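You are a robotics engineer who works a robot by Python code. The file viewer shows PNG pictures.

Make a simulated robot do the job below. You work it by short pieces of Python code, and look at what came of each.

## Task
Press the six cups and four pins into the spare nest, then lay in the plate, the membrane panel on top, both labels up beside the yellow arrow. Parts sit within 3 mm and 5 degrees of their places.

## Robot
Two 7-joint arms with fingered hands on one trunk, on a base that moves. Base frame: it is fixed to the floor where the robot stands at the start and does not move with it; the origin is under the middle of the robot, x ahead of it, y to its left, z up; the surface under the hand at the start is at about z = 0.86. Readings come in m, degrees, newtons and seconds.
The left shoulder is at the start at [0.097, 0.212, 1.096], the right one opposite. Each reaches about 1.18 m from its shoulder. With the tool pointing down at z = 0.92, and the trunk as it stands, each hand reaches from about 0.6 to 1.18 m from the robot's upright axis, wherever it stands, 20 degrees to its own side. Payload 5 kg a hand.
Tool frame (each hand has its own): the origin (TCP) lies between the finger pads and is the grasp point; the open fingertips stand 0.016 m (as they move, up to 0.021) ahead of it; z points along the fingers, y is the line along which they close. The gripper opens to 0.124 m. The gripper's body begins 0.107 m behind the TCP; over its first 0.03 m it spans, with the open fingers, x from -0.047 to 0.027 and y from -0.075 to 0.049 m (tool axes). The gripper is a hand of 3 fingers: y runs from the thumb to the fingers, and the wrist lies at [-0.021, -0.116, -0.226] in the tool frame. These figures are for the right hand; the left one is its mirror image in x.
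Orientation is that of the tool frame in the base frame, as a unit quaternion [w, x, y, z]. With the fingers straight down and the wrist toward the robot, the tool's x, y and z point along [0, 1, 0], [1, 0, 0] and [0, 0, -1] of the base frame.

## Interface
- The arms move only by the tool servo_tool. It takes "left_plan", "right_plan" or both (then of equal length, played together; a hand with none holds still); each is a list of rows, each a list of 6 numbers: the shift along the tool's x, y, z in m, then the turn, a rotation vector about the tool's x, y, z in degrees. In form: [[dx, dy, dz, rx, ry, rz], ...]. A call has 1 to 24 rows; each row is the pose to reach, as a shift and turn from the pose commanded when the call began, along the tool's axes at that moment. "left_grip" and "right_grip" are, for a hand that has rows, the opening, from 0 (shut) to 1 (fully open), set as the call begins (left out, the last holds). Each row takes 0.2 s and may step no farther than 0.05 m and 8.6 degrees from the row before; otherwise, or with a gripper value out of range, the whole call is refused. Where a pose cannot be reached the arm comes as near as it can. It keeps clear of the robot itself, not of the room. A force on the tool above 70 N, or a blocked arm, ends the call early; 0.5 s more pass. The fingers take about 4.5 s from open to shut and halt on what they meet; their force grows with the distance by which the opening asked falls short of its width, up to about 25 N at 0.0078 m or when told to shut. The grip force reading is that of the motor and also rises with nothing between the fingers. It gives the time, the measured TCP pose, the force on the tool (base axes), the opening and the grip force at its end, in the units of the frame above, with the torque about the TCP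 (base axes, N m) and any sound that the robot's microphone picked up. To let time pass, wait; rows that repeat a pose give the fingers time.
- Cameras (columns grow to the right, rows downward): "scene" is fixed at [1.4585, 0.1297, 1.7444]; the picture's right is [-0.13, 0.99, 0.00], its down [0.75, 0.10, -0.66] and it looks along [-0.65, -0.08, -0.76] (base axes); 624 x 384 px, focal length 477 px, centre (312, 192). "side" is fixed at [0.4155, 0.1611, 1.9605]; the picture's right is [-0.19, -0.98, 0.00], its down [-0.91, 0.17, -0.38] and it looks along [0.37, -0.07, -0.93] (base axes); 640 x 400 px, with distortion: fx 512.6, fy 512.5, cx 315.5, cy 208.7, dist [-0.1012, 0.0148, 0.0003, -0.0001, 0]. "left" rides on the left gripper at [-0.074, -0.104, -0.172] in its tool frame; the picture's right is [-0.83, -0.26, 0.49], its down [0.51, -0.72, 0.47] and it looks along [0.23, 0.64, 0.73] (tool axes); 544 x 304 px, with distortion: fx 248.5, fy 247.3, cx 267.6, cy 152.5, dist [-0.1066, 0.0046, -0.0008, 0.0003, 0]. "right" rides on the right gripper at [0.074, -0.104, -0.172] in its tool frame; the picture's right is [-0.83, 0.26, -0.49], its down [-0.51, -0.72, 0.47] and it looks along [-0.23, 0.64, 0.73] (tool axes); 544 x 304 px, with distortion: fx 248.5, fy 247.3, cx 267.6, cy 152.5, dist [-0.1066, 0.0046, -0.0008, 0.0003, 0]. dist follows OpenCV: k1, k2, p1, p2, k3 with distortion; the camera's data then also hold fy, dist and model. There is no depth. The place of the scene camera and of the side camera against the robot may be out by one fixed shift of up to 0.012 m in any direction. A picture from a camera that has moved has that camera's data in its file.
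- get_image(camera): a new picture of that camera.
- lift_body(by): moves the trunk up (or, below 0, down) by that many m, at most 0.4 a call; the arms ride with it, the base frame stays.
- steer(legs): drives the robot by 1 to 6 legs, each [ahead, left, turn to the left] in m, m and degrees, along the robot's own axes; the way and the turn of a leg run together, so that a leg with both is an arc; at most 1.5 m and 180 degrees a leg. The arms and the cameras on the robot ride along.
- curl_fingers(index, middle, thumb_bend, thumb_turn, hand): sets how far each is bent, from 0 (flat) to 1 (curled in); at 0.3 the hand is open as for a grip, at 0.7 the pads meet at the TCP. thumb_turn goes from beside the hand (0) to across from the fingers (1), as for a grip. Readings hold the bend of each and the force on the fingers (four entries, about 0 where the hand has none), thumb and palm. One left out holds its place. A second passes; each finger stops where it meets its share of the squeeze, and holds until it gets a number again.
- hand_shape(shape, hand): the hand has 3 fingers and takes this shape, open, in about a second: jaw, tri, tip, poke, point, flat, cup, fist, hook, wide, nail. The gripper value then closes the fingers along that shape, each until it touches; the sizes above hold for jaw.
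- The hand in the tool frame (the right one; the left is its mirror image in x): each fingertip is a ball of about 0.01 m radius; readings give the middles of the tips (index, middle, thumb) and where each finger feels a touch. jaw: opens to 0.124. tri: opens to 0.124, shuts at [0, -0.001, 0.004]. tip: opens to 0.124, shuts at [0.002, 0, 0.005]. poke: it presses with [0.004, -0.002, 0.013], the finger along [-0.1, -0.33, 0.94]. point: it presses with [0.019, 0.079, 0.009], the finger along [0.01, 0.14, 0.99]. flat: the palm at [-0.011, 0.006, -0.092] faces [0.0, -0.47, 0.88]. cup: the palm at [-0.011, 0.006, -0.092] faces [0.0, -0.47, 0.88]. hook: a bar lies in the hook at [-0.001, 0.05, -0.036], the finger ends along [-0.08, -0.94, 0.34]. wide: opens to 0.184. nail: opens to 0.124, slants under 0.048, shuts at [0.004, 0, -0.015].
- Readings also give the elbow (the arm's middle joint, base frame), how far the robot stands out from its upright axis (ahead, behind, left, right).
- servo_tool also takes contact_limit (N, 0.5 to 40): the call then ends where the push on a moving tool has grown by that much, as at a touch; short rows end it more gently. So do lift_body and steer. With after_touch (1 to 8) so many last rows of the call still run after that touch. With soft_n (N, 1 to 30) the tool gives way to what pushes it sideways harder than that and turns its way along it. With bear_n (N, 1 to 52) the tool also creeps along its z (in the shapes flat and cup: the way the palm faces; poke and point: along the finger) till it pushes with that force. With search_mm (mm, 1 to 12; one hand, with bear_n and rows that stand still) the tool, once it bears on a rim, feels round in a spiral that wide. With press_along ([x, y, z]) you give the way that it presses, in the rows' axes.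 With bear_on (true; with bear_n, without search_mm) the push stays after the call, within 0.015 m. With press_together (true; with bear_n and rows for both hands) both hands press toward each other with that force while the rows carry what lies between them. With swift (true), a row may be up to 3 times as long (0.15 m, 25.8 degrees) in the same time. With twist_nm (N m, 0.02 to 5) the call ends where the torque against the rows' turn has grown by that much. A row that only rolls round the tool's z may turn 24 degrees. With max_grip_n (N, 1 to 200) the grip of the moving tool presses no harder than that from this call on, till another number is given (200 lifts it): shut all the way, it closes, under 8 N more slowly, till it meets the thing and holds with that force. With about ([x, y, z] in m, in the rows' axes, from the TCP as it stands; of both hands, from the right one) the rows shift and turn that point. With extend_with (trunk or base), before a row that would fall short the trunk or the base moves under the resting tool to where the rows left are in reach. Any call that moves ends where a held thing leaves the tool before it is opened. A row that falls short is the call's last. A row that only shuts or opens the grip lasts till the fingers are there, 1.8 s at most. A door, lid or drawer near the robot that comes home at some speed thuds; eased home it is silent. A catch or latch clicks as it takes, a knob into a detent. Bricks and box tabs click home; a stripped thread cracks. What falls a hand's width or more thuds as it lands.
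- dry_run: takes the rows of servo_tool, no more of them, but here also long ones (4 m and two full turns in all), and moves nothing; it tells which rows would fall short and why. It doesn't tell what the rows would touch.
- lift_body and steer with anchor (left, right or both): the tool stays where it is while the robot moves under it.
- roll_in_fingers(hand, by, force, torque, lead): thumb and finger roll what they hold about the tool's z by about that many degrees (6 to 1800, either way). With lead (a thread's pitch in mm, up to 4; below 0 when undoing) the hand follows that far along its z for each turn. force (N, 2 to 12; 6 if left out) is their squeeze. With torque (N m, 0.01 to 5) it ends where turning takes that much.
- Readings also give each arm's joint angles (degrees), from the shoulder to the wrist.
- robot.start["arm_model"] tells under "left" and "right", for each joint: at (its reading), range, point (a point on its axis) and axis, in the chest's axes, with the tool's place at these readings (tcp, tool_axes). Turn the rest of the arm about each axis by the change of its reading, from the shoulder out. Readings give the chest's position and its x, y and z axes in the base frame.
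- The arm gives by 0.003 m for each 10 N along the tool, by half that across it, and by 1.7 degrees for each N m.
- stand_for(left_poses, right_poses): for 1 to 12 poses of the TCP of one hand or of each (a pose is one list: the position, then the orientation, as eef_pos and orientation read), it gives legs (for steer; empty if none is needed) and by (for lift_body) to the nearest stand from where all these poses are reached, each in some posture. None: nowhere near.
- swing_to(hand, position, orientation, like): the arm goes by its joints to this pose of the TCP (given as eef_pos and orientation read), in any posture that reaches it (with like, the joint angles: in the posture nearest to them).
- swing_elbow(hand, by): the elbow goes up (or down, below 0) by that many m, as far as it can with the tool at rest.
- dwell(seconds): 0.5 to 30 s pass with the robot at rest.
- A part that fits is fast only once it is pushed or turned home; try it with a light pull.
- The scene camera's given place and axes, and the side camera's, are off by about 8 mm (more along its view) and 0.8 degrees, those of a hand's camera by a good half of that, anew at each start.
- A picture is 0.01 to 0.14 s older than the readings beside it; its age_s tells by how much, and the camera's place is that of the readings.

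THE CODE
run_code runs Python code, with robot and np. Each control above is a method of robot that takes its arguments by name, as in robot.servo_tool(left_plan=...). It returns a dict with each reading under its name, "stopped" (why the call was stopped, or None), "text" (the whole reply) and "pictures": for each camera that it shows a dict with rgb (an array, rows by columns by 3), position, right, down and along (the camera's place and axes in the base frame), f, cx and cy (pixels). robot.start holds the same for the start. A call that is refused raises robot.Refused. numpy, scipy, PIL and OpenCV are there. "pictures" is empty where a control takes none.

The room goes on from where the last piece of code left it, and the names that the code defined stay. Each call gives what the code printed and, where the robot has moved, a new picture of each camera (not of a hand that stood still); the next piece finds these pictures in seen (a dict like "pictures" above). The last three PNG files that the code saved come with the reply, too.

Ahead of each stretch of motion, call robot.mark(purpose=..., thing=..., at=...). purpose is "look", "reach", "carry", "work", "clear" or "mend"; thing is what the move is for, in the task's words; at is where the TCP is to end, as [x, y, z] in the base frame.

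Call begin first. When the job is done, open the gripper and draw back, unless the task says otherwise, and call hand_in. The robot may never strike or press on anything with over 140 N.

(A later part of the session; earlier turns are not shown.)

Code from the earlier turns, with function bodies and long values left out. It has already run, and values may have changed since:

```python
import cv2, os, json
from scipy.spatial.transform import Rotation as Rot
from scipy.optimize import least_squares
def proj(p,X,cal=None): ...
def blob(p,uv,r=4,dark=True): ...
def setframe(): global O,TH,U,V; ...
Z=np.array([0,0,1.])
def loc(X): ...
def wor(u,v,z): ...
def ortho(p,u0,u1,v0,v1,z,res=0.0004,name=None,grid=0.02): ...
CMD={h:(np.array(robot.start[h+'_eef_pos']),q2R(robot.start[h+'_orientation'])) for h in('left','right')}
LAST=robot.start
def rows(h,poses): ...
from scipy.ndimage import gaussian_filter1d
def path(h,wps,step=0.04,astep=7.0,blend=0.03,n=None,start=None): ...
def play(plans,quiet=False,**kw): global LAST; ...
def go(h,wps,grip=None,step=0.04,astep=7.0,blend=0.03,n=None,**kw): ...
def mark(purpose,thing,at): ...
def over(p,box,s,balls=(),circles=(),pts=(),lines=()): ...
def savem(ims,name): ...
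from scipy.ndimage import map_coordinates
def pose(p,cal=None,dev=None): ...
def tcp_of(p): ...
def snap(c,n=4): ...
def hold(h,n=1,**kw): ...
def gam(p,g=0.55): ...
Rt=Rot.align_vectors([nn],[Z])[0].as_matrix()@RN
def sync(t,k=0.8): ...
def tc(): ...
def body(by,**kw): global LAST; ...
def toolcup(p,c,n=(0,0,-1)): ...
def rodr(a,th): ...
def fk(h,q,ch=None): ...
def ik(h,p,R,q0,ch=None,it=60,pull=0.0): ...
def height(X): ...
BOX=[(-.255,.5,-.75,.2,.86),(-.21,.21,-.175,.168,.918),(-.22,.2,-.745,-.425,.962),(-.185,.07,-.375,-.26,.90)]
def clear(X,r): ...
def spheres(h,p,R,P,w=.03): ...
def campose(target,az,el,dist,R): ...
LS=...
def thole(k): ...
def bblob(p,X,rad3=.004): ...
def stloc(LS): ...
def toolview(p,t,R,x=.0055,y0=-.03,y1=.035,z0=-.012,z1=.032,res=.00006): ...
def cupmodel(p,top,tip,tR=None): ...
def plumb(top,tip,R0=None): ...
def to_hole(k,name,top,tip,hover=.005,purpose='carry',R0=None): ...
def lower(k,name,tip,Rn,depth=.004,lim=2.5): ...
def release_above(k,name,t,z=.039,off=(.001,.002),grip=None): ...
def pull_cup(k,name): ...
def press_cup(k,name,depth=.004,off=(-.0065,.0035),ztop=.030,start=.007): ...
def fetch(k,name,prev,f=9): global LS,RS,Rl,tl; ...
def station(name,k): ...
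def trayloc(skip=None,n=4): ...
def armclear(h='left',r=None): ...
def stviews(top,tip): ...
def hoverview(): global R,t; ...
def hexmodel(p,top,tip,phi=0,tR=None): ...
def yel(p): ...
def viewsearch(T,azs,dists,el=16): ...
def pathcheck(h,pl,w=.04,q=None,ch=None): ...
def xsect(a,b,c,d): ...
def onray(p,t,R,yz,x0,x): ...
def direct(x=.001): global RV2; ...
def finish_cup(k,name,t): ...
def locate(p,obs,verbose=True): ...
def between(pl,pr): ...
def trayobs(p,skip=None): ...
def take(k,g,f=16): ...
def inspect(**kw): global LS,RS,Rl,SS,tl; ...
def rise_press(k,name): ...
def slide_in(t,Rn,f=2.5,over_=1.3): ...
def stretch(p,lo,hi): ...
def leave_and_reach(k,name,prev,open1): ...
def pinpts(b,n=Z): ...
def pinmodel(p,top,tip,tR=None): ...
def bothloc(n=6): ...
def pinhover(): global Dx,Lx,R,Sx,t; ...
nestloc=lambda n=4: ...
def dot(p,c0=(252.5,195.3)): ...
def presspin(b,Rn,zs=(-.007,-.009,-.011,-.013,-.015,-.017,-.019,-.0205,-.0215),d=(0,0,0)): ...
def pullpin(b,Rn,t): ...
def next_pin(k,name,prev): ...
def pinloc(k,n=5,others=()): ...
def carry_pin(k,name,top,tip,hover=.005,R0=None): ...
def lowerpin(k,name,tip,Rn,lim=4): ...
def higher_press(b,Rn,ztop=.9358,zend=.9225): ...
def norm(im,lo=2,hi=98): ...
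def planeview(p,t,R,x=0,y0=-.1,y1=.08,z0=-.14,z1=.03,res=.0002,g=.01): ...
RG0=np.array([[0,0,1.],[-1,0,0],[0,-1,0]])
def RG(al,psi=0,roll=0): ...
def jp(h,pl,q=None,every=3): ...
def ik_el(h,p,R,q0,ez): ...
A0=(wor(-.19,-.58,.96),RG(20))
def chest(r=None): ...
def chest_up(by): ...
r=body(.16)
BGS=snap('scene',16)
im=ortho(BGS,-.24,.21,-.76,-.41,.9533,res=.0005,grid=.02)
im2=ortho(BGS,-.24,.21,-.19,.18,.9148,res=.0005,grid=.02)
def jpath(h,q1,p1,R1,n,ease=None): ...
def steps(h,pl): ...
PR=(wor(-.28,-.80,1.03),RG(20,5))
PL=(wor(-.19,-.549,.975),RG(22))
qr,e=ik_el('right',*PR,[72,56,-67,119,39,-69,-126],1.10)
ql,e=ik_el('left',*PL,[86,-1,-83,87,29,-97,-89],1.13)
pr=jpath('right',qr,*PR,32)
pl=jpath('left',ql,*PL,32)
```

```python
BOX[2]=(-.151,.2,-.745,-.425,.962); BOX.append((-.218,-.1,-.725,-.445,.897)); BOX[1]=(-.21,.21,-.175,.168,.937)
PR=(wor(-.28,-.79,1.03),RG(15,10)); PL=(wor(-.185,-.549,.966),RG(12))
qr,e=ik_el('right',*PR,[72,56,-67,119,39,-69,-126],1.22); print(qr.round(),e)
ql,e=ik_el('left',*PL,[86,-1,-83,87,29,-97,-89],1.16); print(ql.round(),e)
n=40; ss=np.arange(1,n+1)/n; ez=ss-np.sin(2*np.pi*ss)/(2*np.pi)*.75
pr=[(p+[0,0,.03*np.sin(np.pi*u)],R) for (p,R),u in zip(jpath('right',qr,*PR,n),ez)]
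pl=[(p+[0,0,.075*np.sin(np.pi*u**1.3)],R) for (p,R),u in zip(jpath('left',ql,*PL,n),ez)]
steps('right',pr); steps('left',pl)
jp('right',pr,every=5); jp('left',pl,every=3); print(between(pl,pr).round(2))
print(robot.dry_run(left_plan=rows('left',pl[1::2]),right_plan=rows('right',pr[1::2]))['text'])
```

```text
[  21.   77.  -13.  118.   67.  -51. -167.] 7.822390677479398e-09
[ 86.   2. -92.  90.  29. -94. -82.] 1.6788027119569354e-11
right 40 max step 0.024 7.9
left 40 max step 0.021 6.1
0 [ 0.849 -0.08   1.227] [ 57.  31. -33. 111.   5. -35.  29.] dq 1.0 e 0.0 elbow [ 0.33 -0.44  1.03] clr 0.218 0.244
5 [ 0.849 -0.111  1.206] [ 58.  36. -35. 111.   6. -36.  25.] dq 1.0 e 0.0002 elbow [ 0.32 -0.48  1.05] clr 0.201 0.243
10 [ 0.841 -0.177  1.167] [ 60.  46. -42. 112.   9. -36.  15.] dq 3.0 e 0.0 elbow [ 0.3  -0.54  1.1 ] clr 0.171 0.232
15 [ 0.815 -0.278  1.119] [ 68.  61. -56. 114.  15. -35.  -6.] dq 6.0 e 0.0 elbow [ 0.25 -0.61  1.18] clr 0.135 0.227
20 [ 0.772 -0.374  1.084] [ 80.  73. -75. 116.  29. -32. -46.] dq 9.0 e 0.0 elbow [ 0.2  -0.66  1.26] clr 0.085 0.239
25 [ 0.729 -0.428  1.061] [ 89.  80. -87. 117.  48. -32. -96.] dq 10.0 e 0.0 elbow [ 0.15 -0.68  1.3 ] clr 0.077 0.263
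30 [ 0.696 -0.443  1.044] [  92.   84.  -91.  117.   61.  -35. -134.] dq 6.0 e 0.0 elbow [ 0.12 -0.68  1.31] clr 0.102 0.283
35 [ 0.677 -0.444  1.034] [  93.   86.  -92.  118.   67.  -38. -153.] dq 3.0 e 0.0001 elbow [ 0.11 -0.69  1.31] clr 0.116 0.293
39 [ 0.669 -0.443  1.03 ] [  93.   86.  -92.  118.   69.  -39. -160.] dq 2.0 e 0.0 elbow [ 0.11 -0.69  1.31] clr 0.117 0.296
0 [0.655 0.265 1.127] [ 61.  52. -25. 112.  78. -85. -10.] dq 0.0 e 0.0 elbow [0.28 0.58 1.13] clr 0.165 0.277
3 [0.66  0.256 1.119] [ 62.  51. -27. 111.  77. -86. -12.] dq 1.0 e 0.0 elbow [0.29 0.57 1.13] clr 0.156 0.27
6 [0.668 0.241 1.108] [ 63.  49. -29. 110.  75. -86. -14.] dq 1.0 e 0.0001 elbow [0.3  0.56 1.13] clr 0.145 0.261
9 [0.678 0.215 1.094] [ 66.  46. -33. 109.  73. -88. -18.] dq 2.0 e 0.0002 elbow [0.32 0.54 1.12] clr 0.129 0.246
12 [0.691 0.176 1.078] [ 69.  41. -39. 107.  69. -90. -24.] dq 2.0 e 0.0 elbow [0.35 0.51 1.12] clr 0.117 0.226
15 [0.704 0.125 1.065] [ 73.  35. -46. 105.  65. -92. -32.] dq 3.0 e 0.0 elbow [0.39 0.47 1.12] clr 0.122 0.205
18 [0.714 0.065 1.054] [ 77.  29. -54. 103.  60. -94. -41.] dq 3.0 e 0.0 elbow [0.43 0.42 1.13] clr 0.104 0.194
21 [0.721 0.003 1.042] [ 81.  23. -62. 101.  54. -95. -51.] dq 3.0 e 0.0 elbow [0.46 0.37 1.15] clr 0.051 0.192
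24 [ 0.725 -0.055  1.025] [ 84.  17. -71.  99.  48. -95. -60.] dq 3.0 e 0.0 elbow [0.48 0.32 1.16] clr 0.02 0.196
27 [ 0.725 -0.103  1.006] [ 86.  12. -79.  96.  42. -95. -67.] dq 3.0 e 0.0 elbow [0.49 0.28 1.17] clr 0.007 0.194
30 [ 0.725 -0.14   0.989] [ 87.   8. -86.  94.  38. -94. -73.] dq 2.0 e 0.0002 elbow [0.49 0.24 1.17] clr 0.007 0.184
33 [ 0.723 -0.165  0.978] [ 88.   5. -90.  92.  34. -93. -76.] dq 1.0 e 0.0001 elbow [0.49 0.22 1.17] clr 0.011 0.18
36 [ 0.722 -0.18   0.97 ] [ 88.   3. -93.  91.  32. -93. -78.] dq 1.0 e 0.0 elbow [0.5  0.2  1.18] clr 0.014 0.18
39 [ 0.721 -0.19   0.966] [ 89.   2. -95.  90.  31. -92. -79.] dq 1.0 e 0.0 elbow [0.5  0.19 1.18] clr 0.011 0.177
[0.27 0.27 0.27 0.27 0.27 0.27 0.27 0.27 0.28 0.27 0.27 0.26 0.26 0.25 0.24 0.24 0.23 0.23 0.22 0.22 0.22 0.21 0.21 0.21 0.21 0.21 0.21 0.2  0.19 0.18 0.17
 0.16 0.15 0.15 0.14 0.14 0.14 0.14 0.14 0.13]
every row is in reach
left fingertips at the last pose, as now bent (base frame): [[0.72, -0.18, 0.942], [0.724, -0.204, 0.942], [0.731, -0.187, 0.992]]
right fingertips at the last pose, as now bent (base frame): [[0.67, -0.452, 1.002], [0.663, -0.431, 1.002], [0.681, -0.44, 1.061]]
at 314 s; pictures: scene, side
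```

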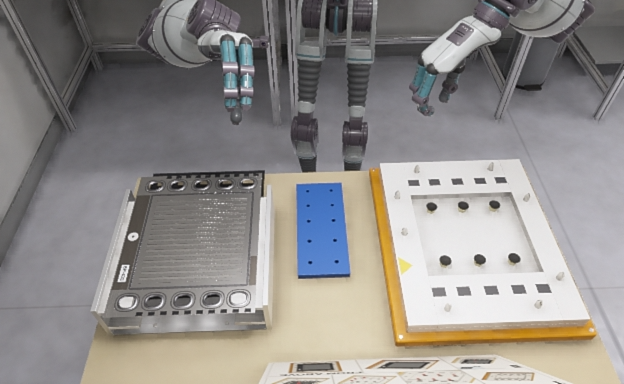

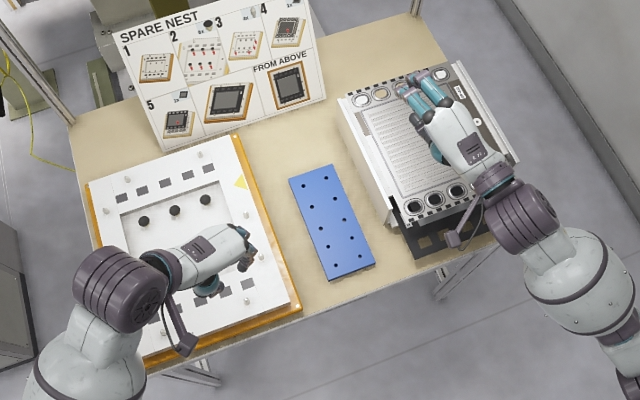

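```python
U3=np.r_[U[:2],0]; V3=np.r_[V[:2],0]
pl=[(p-U3*.015*np.sin(np.pi*u**2),R) for (p,R),u in zip(pl,ez)]
mark('reach','plate',wor(-.141,-.549,.958))
r=play({'left':pl,'right':pr},left_grip=.018/.124,right_grip=.018/.124)
print(r['left_joint angles'],r['right_joint angles'],r['left_elbow'],r['right_elbow'],r['left_fingertips'],r['chest position'])
```

```text
t=319.7 left pos[0.7063 0.0434 1.0511] err[0.0717 1.2954 0.8425] rot[ 0.2  -0.14  0.09] F[-0.3, -0.7, -0.2] T[0.02, -0.03, -0.02] w=0.0178 gf=0.1 ff=[0.0, 0.0, 0.0, 0.0, 0.0, 0.0] stop=None
t=319.7 right pos[ 0.7837 -0.3553  1.0925] err[2.7872 2.3586 2.5038] rot[-0.2  -0.39  0.3 ] F[-0.5, -0.5, -0.8] T[-0.03, -0.01, -0.01] w=0.0189 gf=0.1 ff=[0.0, 0.0, 0.1, 0.0, 0.0, 0.1] stop=None
    {"left joints allow a turn about the tool's z of": [160.0, -190.0], "right joints allow a turn about the tool's z of": [300.0, -200.0]}
t=324.3 left pos[ 0.7214 -0.1895  0.9672] err[0.2199 0.241  1.2   ] rot[ 0.01 -0.02  0.06] F[0.1, 0.2, -0.2] T[0.01, -0.02, 0.03] w=0.0177 gf=0.0 ff=[0.0, 0.0, 0.0, 0.0, 0.1, 0.1] stop=None
t=324.3 right pos[ 0.6712 -0.4433  1.0315] err[2.3423 0.1502 1.5   ] rot[ 0.11 -0.4  -0.12] F[0.3, -0.4, 1.0] T[-0.01, -0.01, 0.0] w=0.0189 gf=0.1 ff=[0.1, 0.0, 0.1, 0.0, 0.1, 0.2] stop=None
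    {"left joints allow a turn about the tool's z of": [90.0, -280.0], "right joints allow a turn about the tool's z of": [20.0, -130.0]}
[88.4, 2.2, -94.5, 90.1, 31.0, -92.5, -79.6] [88.3, 86.2, -87.6, 117.5, 69.1, -39.2, -160.6] [0.4953, 0.1933, 1.1765] [0.1061, -0.6901, 1.3092] [[-0.0092, 0.019, 0.0053], [0.0161, 0.0184, 0.0049], [0.0001, -0.0202, 0.0043]] [0.0214, -0.0001, 1.3371]
at 324 s; pictures: scene, right, left, side
```

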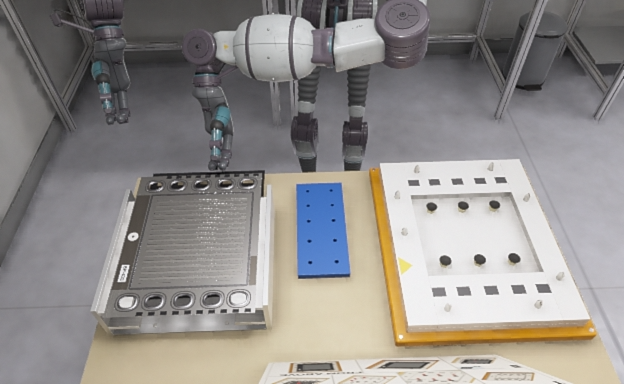

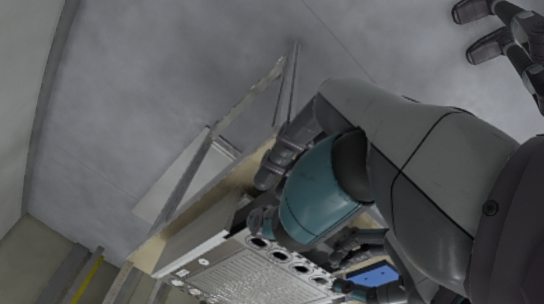

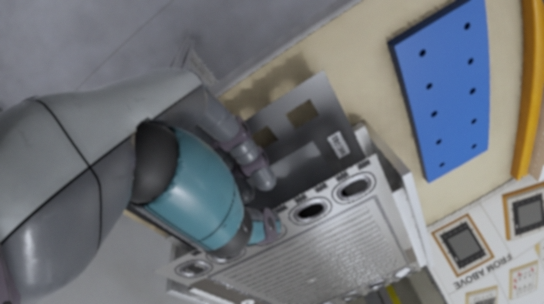

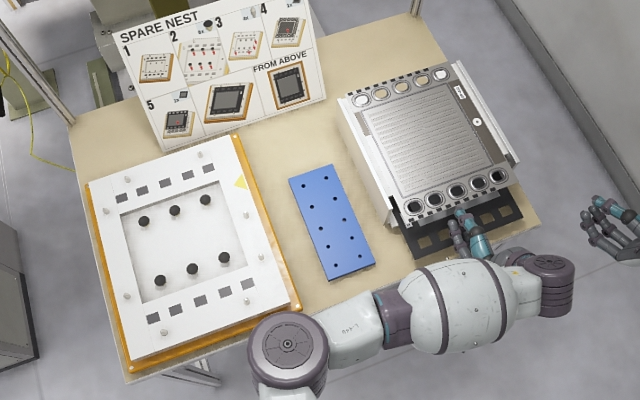

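```python
RL=np.c_[U3,V3,Z]
DIM={'plate':np.array([.1695,.1345]),'panel':np.array([.1695,.1345])}
def edgepts(dim,m=28):
    a,b=dim; s=np.linspace(-.94,.94,m); P=[];N=[]
    for sg in (1,-1):
        P+= [np.c_[np.full(m,sg*a),s*b,0*s],np.c_[s*a,np.full(m,sg*b),0*s]]; N+=[np.tile([sg,0,0],(m,1)),np.tile([0,sg,0],(m,1))]
    return np.vstack(P),np.vstack(N).astype(float)
def edgeobs(p,c,R,dim,rng=3.,thr=5):
    P,N=edgepts(dim); T=np.cross(N,Z); X=c+P@R.T
    q=proj(p,X); tq=proj(p,X+.001*T@R.T)-q; nq=proj(p,X+.001*N@R.T)-q
    n=np.c_[-tq[:,1],tq[:,0]]; n/=np.linalg.norm(n,axis=1)[:,None]; n*=np.sign((n*nq).sum(1))[:,None]
    Hh,W=p['rgb'].shape[:2]; cp,cR=pose(p); d=(X-cp)@cR
    ok=(q[:,0]>6)&(q[:,0]<W-7)&(q[:,1]>6)&(q[:,1]<Hh-7)&(d[:,2]>.55*np.linalg.norm(d,axis=1))
    s=np.arange(-rng,rng+.01,.125); S=q[:,None]+s[None,:,None]*n[:,None]
    im=np.stack([map_coordinates(p['f32'][...,i],[S[...,1],S[...,0]],order=1,mode='nearest') for i in range(3)],-1)
    g=np.linalg.norm(gaussian_filter1d(im,5,axis=1,order=1,mode='nearest'),axis=2)*8/1.73
    j=g.argmax(1); gm=g.max(1); ok&=(gm>thr)&(j>3)&(j<len(s)-4)
    return P[ok],(q+s[j][:,None]*n)[ok],n[ok],gm[ok]
def fitsheet(ps,c,R,dim,rngs=(5,3,2),free=False,verbose=True):
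    dim=np.array(dim)
    for rng in rngs:
        ob=[edgeobs(p,c,R,dim,rng) for p in ps]
        def res(x):
            R_=R@Rot.from_rotvec(x[3:6]*5).as_matrix(); sc=np.r_[1+x[6:8]/dim,1]
            return np.concatenate([((proj(p,c+x[:3]+(P*sc)@R_.T)-q)*n).sum(1) for p,(P,q,n,g) in zip(ps,ob) if len(P)]+[x[:6]*20,x[6:]*(20 if free else 1e5)])
        s=least_squares(res,np.zeros(8),x_scale=.001,loss='cauchy',f_scale=.15*rng); x=s.x
        c=c+x[:3]; R=R@Rot.from_rotvec(x[3:6]*5).as_matrix()
        if free: dim=dim+x[6:]
    if verbose: print('n',[len(o[0]) for o in ob],'med res',np.median(np.abs(s.fun[:-8])).round(2),'dim',dim*2000); sheetinfo(c,R,dim)
    return (c,R,dim) if free else (c,R)
def corners(c,R,dim): return c+(np.array([[1,1,0],[1,-1,0],[-1,-1,0],[-1,1,0]])*np.r_[dim,0])@R.T
def sheetinfo(c,R,dim):
    print(' centre',np.round(loc(c)*1000,1),'yaw,tilt,roll',np.round(Rot.from_matrix(RL.T@R).as_euler('ZYX',True),2),'\n corners fl,fr,nr,nl',np.round(loc(corners(c,R,dim))*1000,1).tolist())
def sheetview(p,c,R,dim,s=3,m=15,pts=()):
    q=proj(p,corners(c,R,dim)); Hh,W=p['rgb'].shape[:2]
    bx_=(max(q[:,0].min()-m,0),max(q[:,1].min()-m,0),min(q[:,0].max()+m,W),min(q[:,1].max()+m,Hh)) if p['cam'] in('scene','side') else (0,0,W,Hh)
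    return over(p,bx_,s,pts=[c+edgepts(dim)[0]@R.T]+list(pts))
Lx,t,R=trayloc(None,8); Sx=snap('scene',10); Dx=snap('side',10); BGD2=Dx
cP,RPl,d_=fitsheet([Sx,Dx,Lx],wor(.0205,-.5828,.9533),RL,DIM['plate'],(3,2,2),free=True)
cM,RM=fitsheet([Sx,Dx,Lx,LS],wor(-.045,-.584,.8955),RL,DIM['panel'],(3,2,2))
savem([sheetview(Sx,cP,RPl,d_,4),sheetview(Dx,cP,RPl,d_,3,40,[cM+edgepts(d_)[0]@RM.T])],'a.png')
savem([sheetview(gam(Lx,.8),cP,RPl,d_,3,pts=[cM+edgepts(d_)[0]@RM.T])],'b.png')
```

```text
located [ 0.7218 -0.1889  0.9661] minus cmd [0.6432 0.8327 0.1029] res px [0.17 0.14 0.17 0.16 0.19 0.06 0.46 0.15 0.17 0.32]
n [106, 97, 64] med res 0.24 dim [340.7965 268.2655]
 centre [  19.6 -582.5  952.7] yaw,tilt,roll [-0.07 -0.05 -0.31] 
 corners fl,fr,nr,nl [[190.1, -448.5, 952.1], [189.8, -716.8, 953.6], [-151.0, -716.4, 953.3], [-150.6, -448.1, 951.8]]
n [66, 91, 46, 54] med res 0.25 dim [339. 269.]
 centre [ -45.1 -582.4  894.4] yaw,tilt,roll [ 0.2  -0.06 -0.27] 
 corners fl,fr,nr,nl [[123.9, -447.3, 893.9], [124.9, -716.3, 895.2], [-214.1, -717.5, 894.8], [-215.0, -448.5, 893.6]]
at 324 s; pictures: a.png, b.png
```

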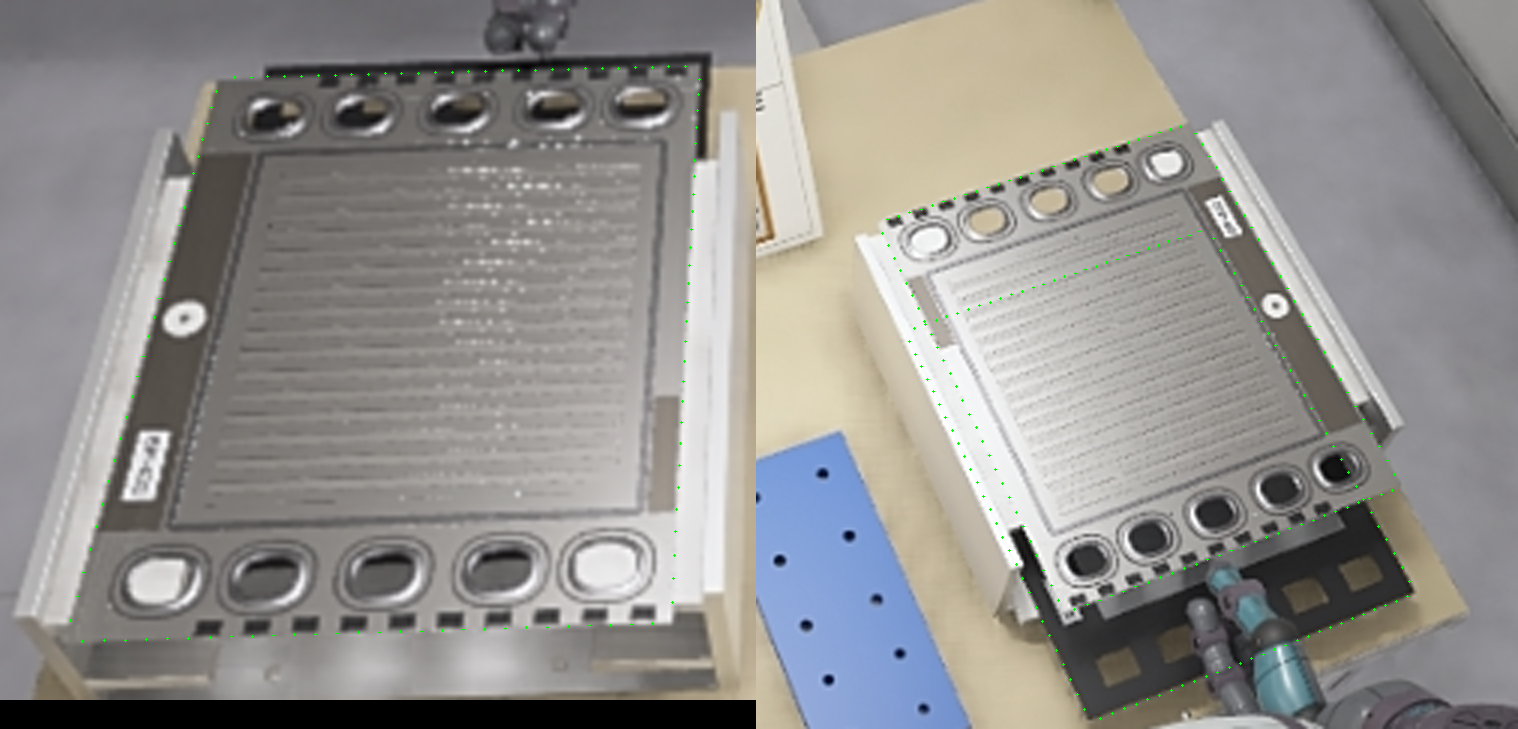

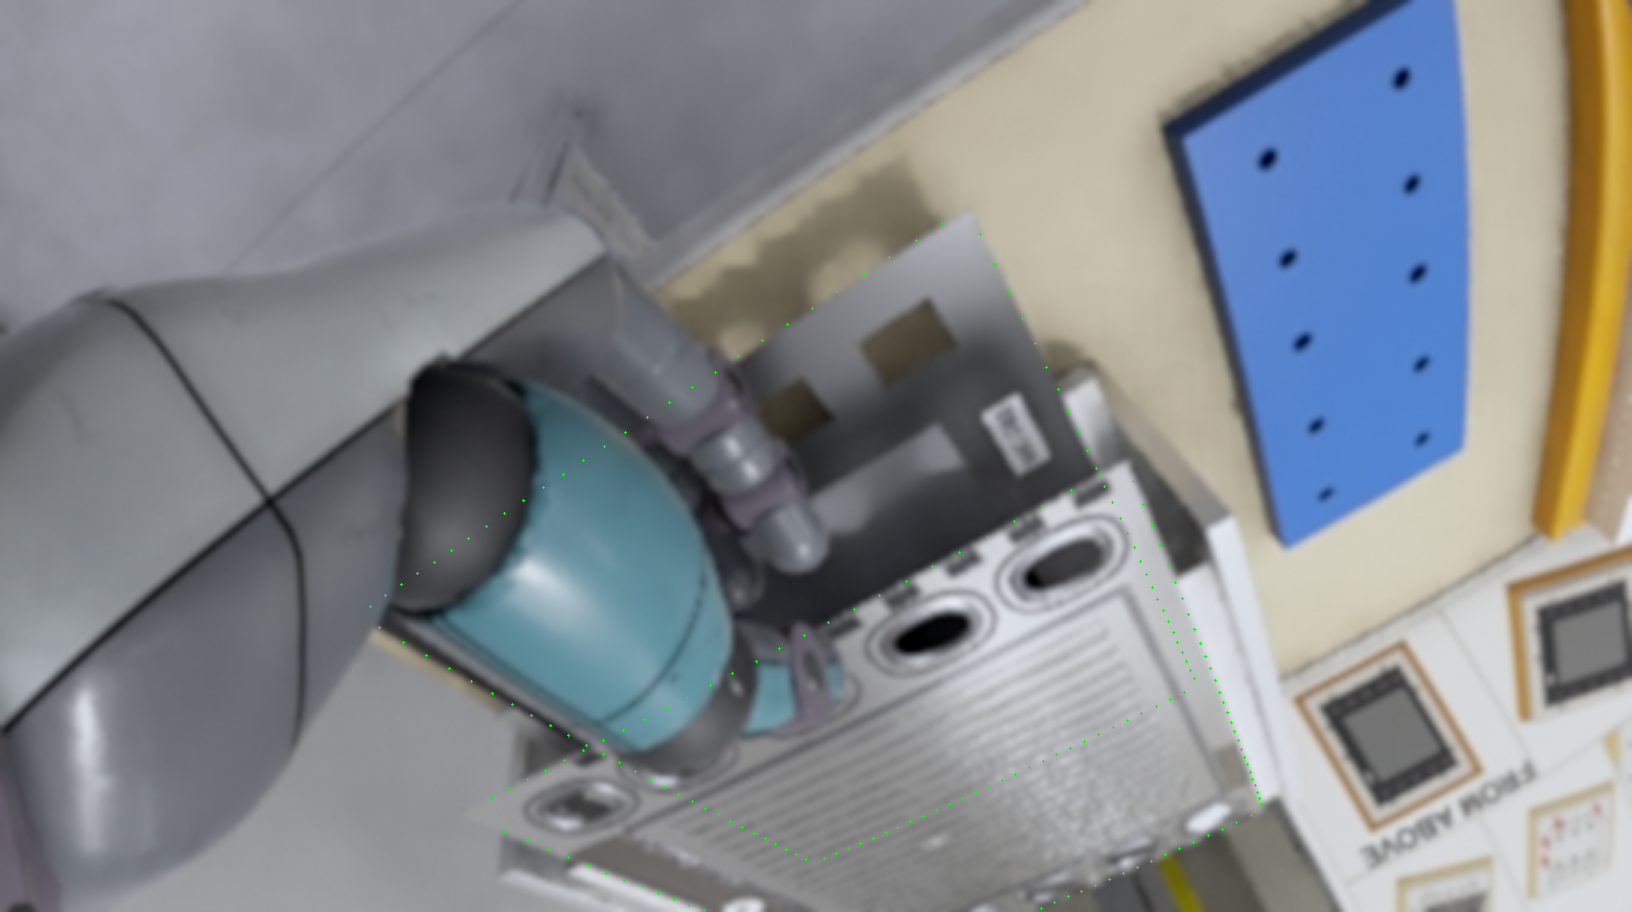

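```python
DIM['plate']=np.array([.170,.1343]); DIM['panel']=np.array([.170,.1343]); CT=np.array([0,0,.0043])
def gp(u,v,z,R): return (wor(u,v,z)-R@CT,R)
sync(t,.8)
G=gp(-.1375,-.549,.9545,RG(12))
r=go('left',[gp(-.165,-.549,.956,RG(12)),G],n=6,blend=.015)
Lx,t,R=trayloc(None,4); print(loc(t+R@CT))
if np.linalg.norm(r['left_force'])<2:
    r=hold('left',1,left_grip=0.0,max_grip_n=200); print(r['left_fingertips'],r['left_bend'])
Lx,t,R=trayloc(None,6); Sx=snap('scene',8); Dx=snap('side',8)
cP,RPl=fitsheet([Sx,Dx,Lx],cP,RPl,DIM['plate'],(4,3,2))
savem([sheetview(Sx,cP,RPl,d_,3),sheetview(gam(Lx,.8),cP,RPl,d_,2)],'a.png')
```

```text
t=326.4 left pos[ 0.7639 -0.1816  0.9565] err[0.0656 0.7264 1.106 ] rot[0.06 0.05 0.11] F[0.4, -0.4, 0.6] T[-0.01, -0.01, -0.01] w=0.0177 gf=0.1 ff=[0.0, 0.0, 0.0, 0.0, 0.1, 0.0] stop=None
    {"left joints allow a turn about the tool's z of": [100.0, -270.0]}
located [ 0.7641 -0.1813  0.9554] minus cmd [ 0.3151  1.0104 -0.0094] res px [0.17 0.15 0.14 0.15 0.11 0.11 0.51 0.1  0.3 ]
[-0.137  -0.548   0.9545]
t=327.7 left pos[ 0.764  -0.1817  0.9565] err[0.1656 0.6264 1.106 ] rot[0.06 0.05 0.11] F[-0.2, 0.0, -0.2] T[-0.02, -0.02, -0.02] w=0.0 gf=24.6 ff=[9.3, 5.8, 0.0, 0.0, 14.4, 0.0] stop=None
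    {'left_mean force': [0.04, -0.2, 0.03], 'left_touch': [[-0.0076, 0.0036, 0.0034], [0.0163, 0.0025, 0.0032], [-0.0005, 0.0001, 0.0049]], 'right_mean force': [-0.09, -0.11, 0.0], "left joints allow a turn about the tool's z of": [100.0, -270.0]}
[[-0.0079, 0.0089, 0.0054], [0.0159, 0.0088, 0.0056], [-0.0003, -0.0076, 0.0038]] [0.7, 0.7, 0.7, 1.0]
located [ 0.7643 -0.1815  0.9554] minus cmd [0.4311 0.8586 0.0305] res px [0.16 0.12 0.06 0.16 0.1  0.1  0.55 0.12 0.33]
n [104, 97, 64] med res 0.24 dim [340.  268.6]
 centre [  20.3 -582.7  953.3] yaw,tilt,roll [-0.05  0.13 -0.15] 
 corners fl,fr,nr,nl [[190.4, -448.5, 952.6], [190.2, -717.1, 953.3], [-149.8, -716.8, 954.1], [-149.6, -448.2, 953.4]]
at 328 s; pictures: scene, left, side, a.png
```

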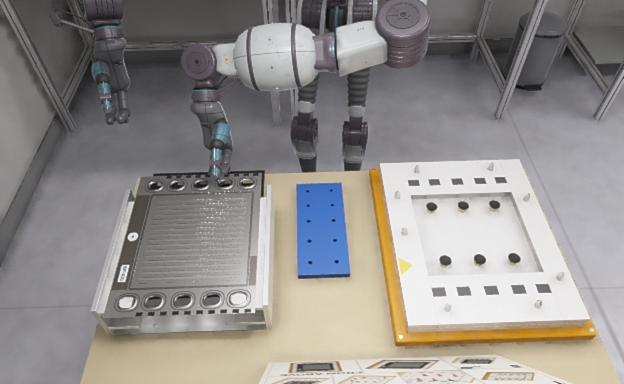

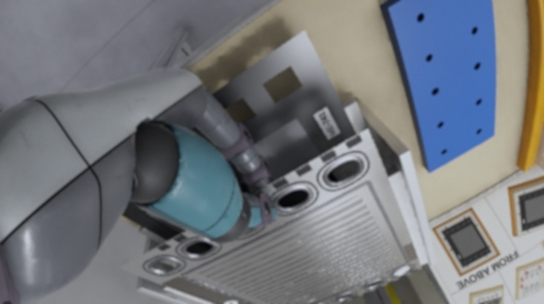

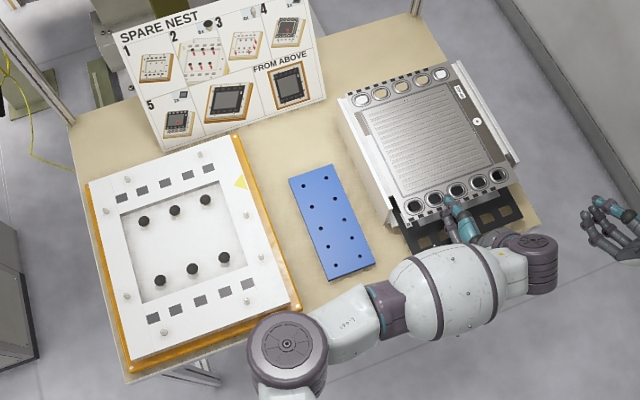

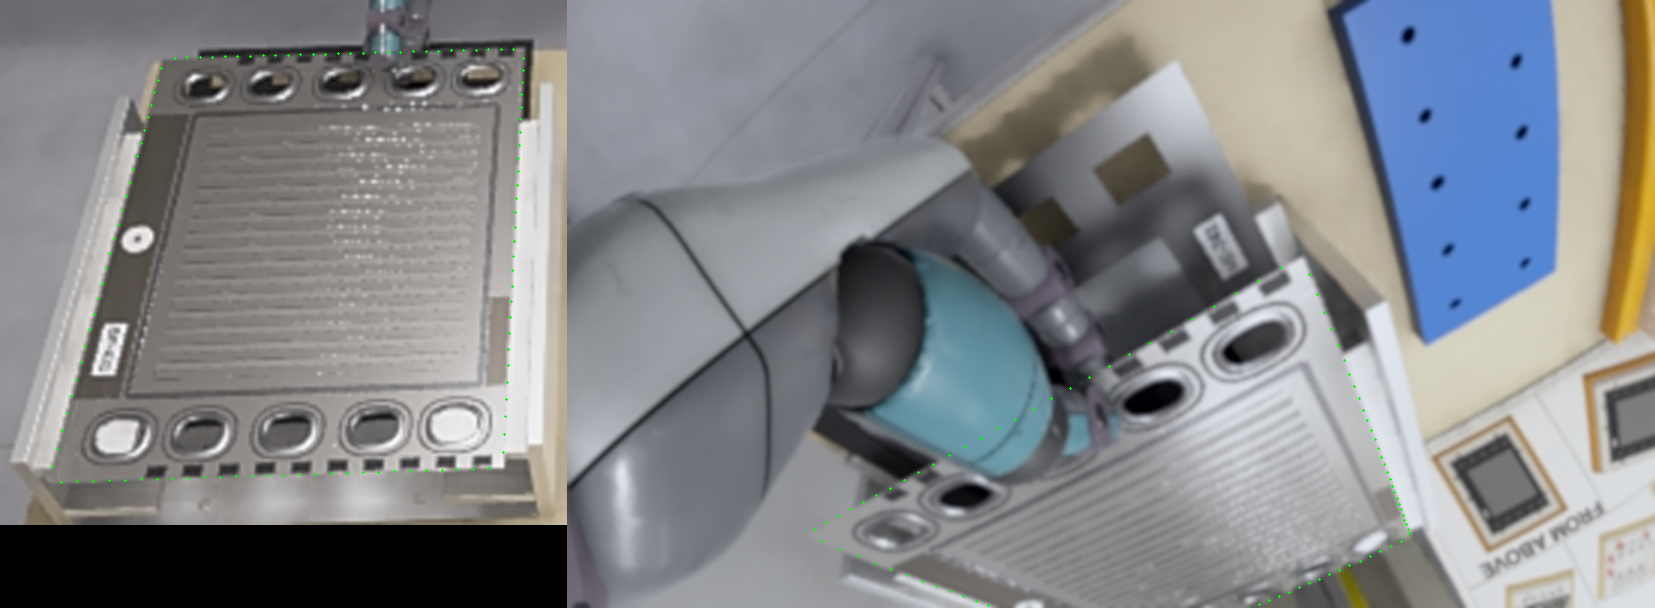

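```python
mark('carry','plate',wor(-.160,.03,.94))
r=go('left',[gp(-.1375,-.549,.966,RG(4)),gp(-.137,-.549,.987,RG(-14))],n=8,blend=.02); print(r['left_fingertips'],r['left_bend'])
def see(c,R,nm='plate',rngs=(8,5,3,2),h='left',extra=()):
    global Lx,Sx,Dx,t,Rt
    if h=='left': Lx,t,Rt=bothloc(6)
    else: Lx=snap(h,6); t,Rt=tcp_of(Lx)
    Sx=snap('scene',8); Dx=snap('side',8); d=DIM[nm]
    c,R=fitsheet([Sx,Dx],c,R,d,rngs,verbose=False)
    c,R=fitsheet([Sx,Dx,Lx],c,R,d,(3,2,2))
    print(' contact in sheet',np.round(R.T@(t+Rt@CT-c)*1000,1),'sheet rel. hand ypr',np.round(Rot.from_matrix((Rt@RG0.T).T@R).as_euler('ZYX',True),1))
    savem([sheetview(Sx,c,R,d,3),sheetview(Dx,c,R,d,3)],'a.png'); savem([sheetview(gam(Lx,.8),c,R,d,2)],'b.png'); return c,R
def tilted(C,tilt,off,roll=0,yaw=0):
    R=RL@Rot.from_euler('ZYX',[yaw,tilt,roll],True).as_matrix(); return C-R@np.r_[off,0],R
cP,RPl=see(*tilted(wor(-.137,-.549,.986),5.8,[-.157,.034]))
```

```text
t=329.8 left pos[ 0.7649 -0.1821  0.986 ] err[0.5397 0.135  0.0403] rot[ 0.16  0.18 -0.01] F[-0.2, 0.7, -1.1] T[0.0, 0.2, -0.01] w=0.0 gf=25.1 ff=[15.6, 9.8, 0.1, 0.1, 24.0, 0.1] stop=None
    {'left_touch': [[-0.0071, 0.0017, 0.0061], [0.0174, 0.0029, 0.008], [0.0002, -0.0022, 0.0006]], "left joints allow a turn about the tool's z of": [70.0, -240.0]}
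[[-0.0076, 0.0083, 0.0036], [0.0164, 0.0085, 0.0031], [-0.0002, -0.0085, 0.0036]] [0.71, 0.7, 0.7, 1.0]
located [ 0.764  -0.1817  0.9859] minus cmd [-0.3397  0.5359 -0.0503] res px [0.12 0.2  0.14]
n [100, 106, 89] med res 0.26 dim [340.  268.6]
 centre [  20.2 -581.5  976.1] yaw,tilt,roll [0.4  3.76 0.89] 
 corners fl,fr,nr,nl [[189.0, -446.0, 967.1], [190.6, -714.6, 962.9], [-148.7, -716.9, 985.2], [-150.3, -448.4, 989.4]]
 contact in sheet [-157.5   34.2   -0.1] sheet rel. hand ypr [ 0.3 17.6  0.8]
at 330 s; pictures: scene, left, side, a.png, b.png
```

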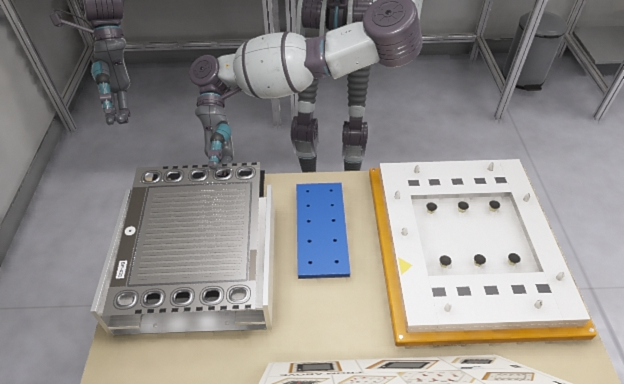

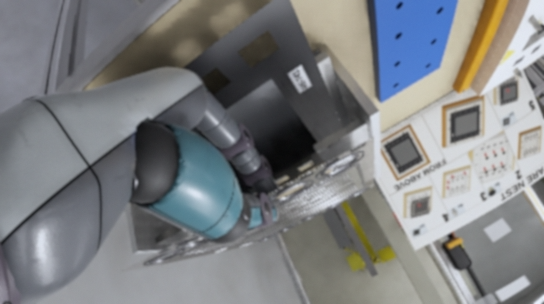

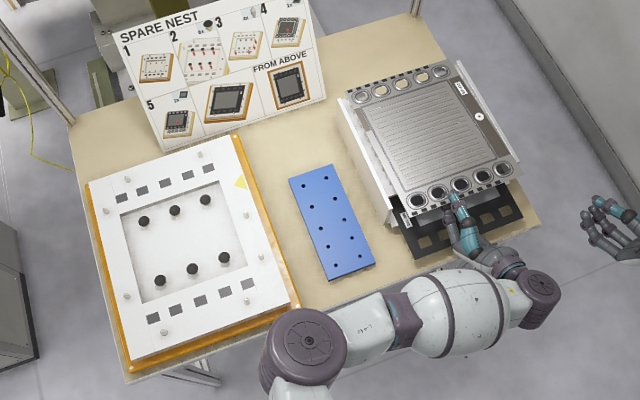

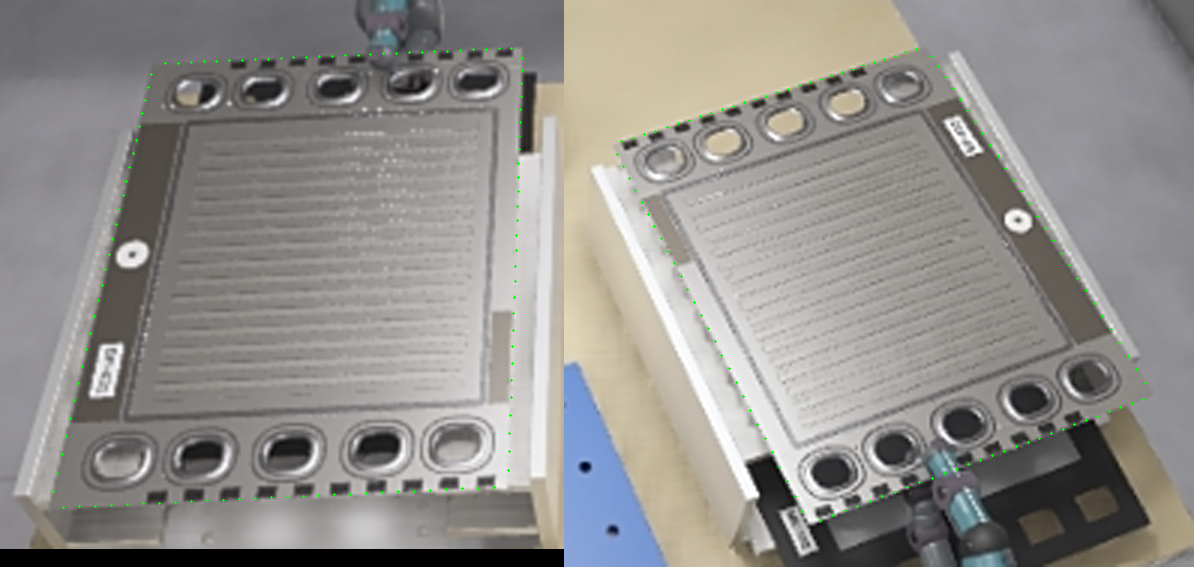

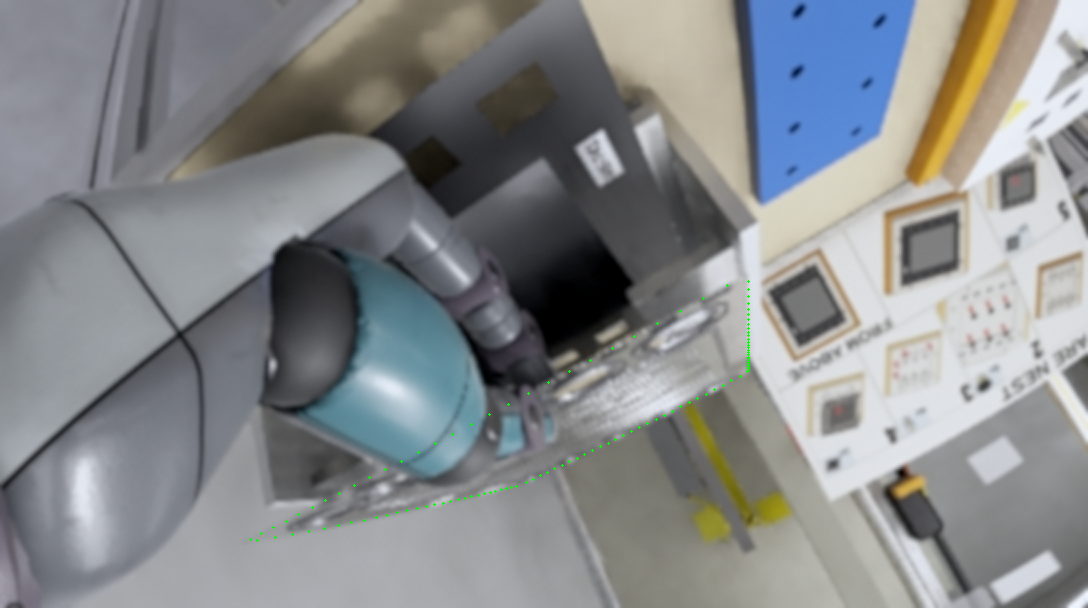

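```python
Rh=RG(-7.6,-.3,-.8)
wp=[gp(-.14,-.535,1.035,RG(-15)),gp(-.155,.0,1.04,RG(-10,-.3,-.8)),gp(-.155,.031,1.008,Rh)]
pl=path('left',wp,step=.031,blend=.05); steps('left',pl); jp('left',pl,every=4)
dr=robot.dry_run(left_plan=rows('left',pl[:24])); print(dr['text'][:200])
if dr['text'].startswith('every'):
    r=play({'left':pl}); print(r['left_fingertips'],r['left_joint angles'])
    cP,RPl=see(*tilted(wor(-.155,.031,1.008),10,[-.1575,.0342]))
```

```text
left 23 max step 0.03 1.0
0 [ 0.763 -0.18   0.994] [  90.    0. -106.   86.    8.  -93.  -71.] dq 1.0 e 0.0 elbow [0.5  0.18 1.18] clr -0.022 0.129
4 [ 0.745 -0.1    1.035] [  93.   10. -105.  101.    9.  -97.  -71.] dq 4.0 e 0.0 elbow [0.5  0.26 1.21] clr 0.004 0.163
8 [0.721 0.017 1.036] [  95.   24. -108.  114.    7.  -96.  -70.] dq 4.0 e 0.0 elbow [0.48 0.38 1.23] clr 0.058 0.182
12 [0.697 0.135 1.037] [  97.   39. -111.  124.    4.  -90.  -70.] dq 4.0 e 0.0 elbow [0.42 0.49 1.25] clr 0.043 0.161
16 [0.674 0.252 1.038] [  99.   56. -115.  130.   -0.  -80.  -71.] dq 4.0 e 0.0 elbow [0.33 0.59 1.28] clr 0.024 0.154
20 [0.651 0.365 1.027] [ 101.   71. -118.  131.   -4.  -66.  -74.] dq 4.0 e 0.0 elbow [0.22 0.65 1.3 ] clr 0.014 0.151
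22 [0.647 0.386 1.007] [ 100.   73. -119.  129.   -4.  -63.  -74.] dq 1.0 e 0.0001 elbow [0.21 0.66 1.29] clr -0.005 0.14
every row is in reach
left fingertips at the last pose, as now bent (base frame): [[0.65, 0.395, 1.001], [0.654, 0.372, 1.0], [0.648, 0.387, 1.018]]
t=334.7 left pos[0.6474 0.387  1.0071] err[ 0.1968  0.8881 -0.3314] rot[0.21 0.03 0.11] F[0.2, 0.6, -0.7] T[0.02, 0.17, -0.03] w=0.0 gf=25.0 ff=[16.1, 9.5, 0.0, 0.0, 24.4, 0.0] stop=None
    {'left_touch': [[-0.0079, 0.0031, 0.0061], [0.0169, 0.0034, 0.0081], [0.0001, -0.0028, -0.0012]], "left joints allow a turn about the tool's z of": [70.0, -50.0]}
[[-0.0076, 0.0083, 0.0036], [0.0164, 0.0085, 0.0031], [-0.0002, -0.0085, 0.0036]] [101.0, 73.2, -119.7, 129.6, -4.1, -63.0, -74.1]
n [98, 111, 100] med res 0.36 dim [340.  268.6]
 centre [ -0.5  -1.1 980.6] yaw,tilt,roll [0.68 9.97 0.21] 
 corners fl,fr,nr,nl [[165.4, 135.2, 951.7], [168.4, -133.4, 950.7], [-166.4, -137.4, 1009.5], [-169.5, 131.2, 1010.5]]
 contact in sheet [-156.6   34.2    0.1] sheet rel. hand ypr [ 1.1 17.6  1. ]
at 335 s; pictures: scene, left, side, a.png, b.png
```

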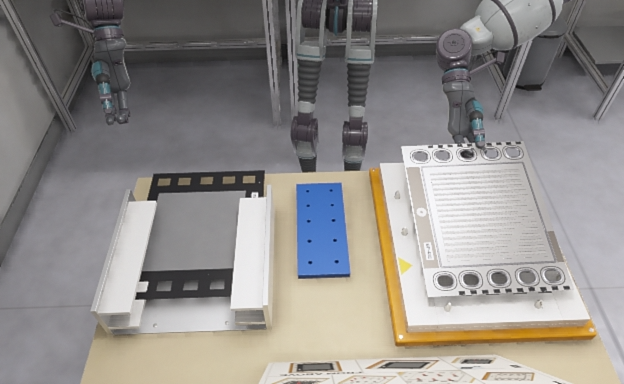

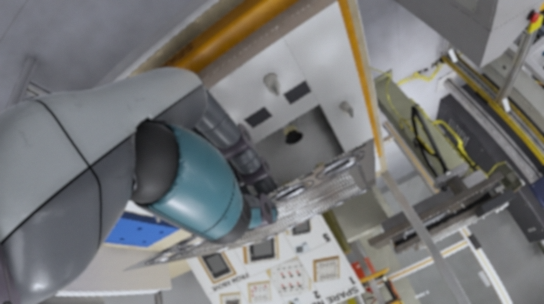

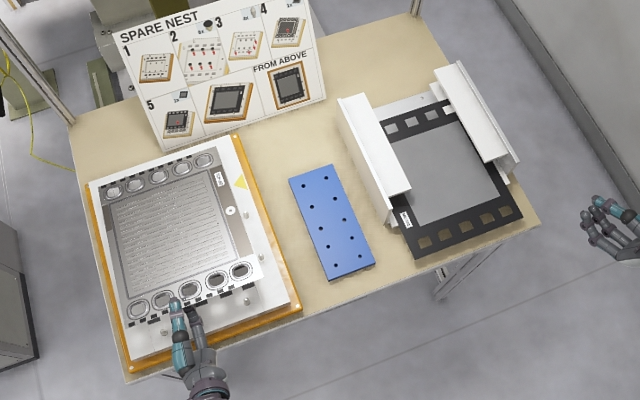

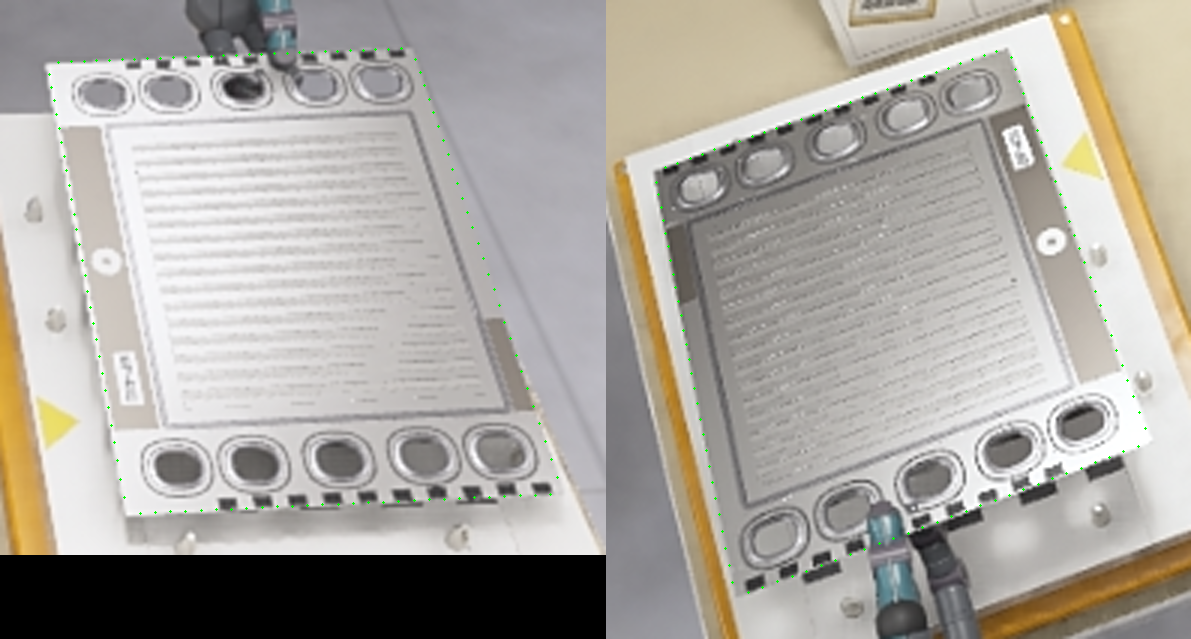

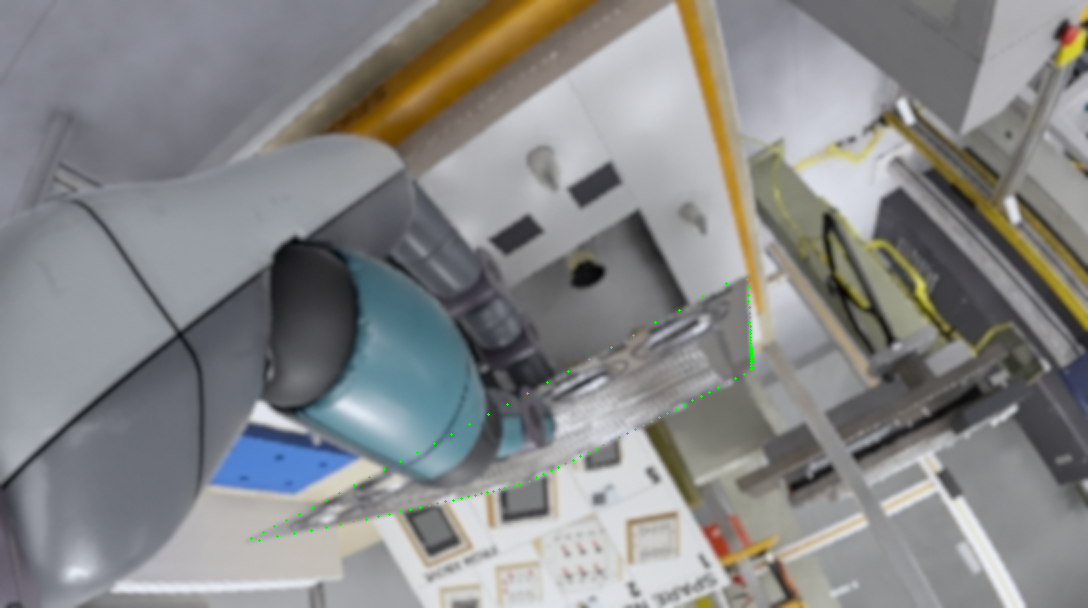

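```python
def rect(p,c,R,res=.0005,a=.18,b=.145):
    xs=np.arange(a,-a,-res); ys=np.arange(b,-b,-res); xx,yy=np.meshgrid(xs,ys,indexing='ij')
    q=proj(p,c+np.c_[xx.ravel(),yy.ravel(),0*xx.ravel()]@R.T).reshape(len(xs),len(ys),2).astype(np.float32)
    im=cv2.remap(p['rgb'],q[...,0],q[...,1],cv2.INTER_CUBIC).copy()
    for P in edgepts(DIM['plate'],20)[0]: cv2.circle(im,(int(round((b-P[1])/res)),int(round((a-P[0])/res))),1,(0,255,0),-1)
    for su in (1,-1):
        for v in (0,.053,-.053,.101,-.101): cv2.circle(im,(int(round((b-v-.0032)/res)),int(round((a-su*.1411)/res))),2,(255,0,0),-1)
    cv2.circle(im,(int(round((b+.1182)/res)),int(round((a+.0048)/res))),1,(255,0,0),-1)
    return im
c2,R2=fitsheet([Sx,Dx],cP,RPl,DIM['plate'],(3,2,2))
savem([rect(BGS,wor(.0198,-.5827,.9533),RL),rect(Sx,c2,R2),rect(Dx,c2,R2)],'a.png')
X=c2+R2@[-.0048,-.1182,0]
ob=[(p,blob(p,proj(p,X)[0],2.2)) for p in (Sx,Dx)]; print([o[1]-proj(o[0],X)[0] for o in ob],loc(X))
```

```text
n [98, 111] med res 0.3 dim [340.  268.6]
 centre [ -0.5  -1.2 979.7] yaw,tilt,roll [0.78 9.94 0.9 ] 
 corners fl,fr,nr,nl [[165.5, 135.3, 952.5], [168.4, -133.2, 948.3], [-166.4, -137.8, 1007.0], [-169.4, 130.8, 1011.2]]
[array([ 0.2612, -0.4463]), array([-0.3063, -0.395 ])] [-0.0039 -0.1195  0.9787]
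at 335 s; pictures: a.png
```

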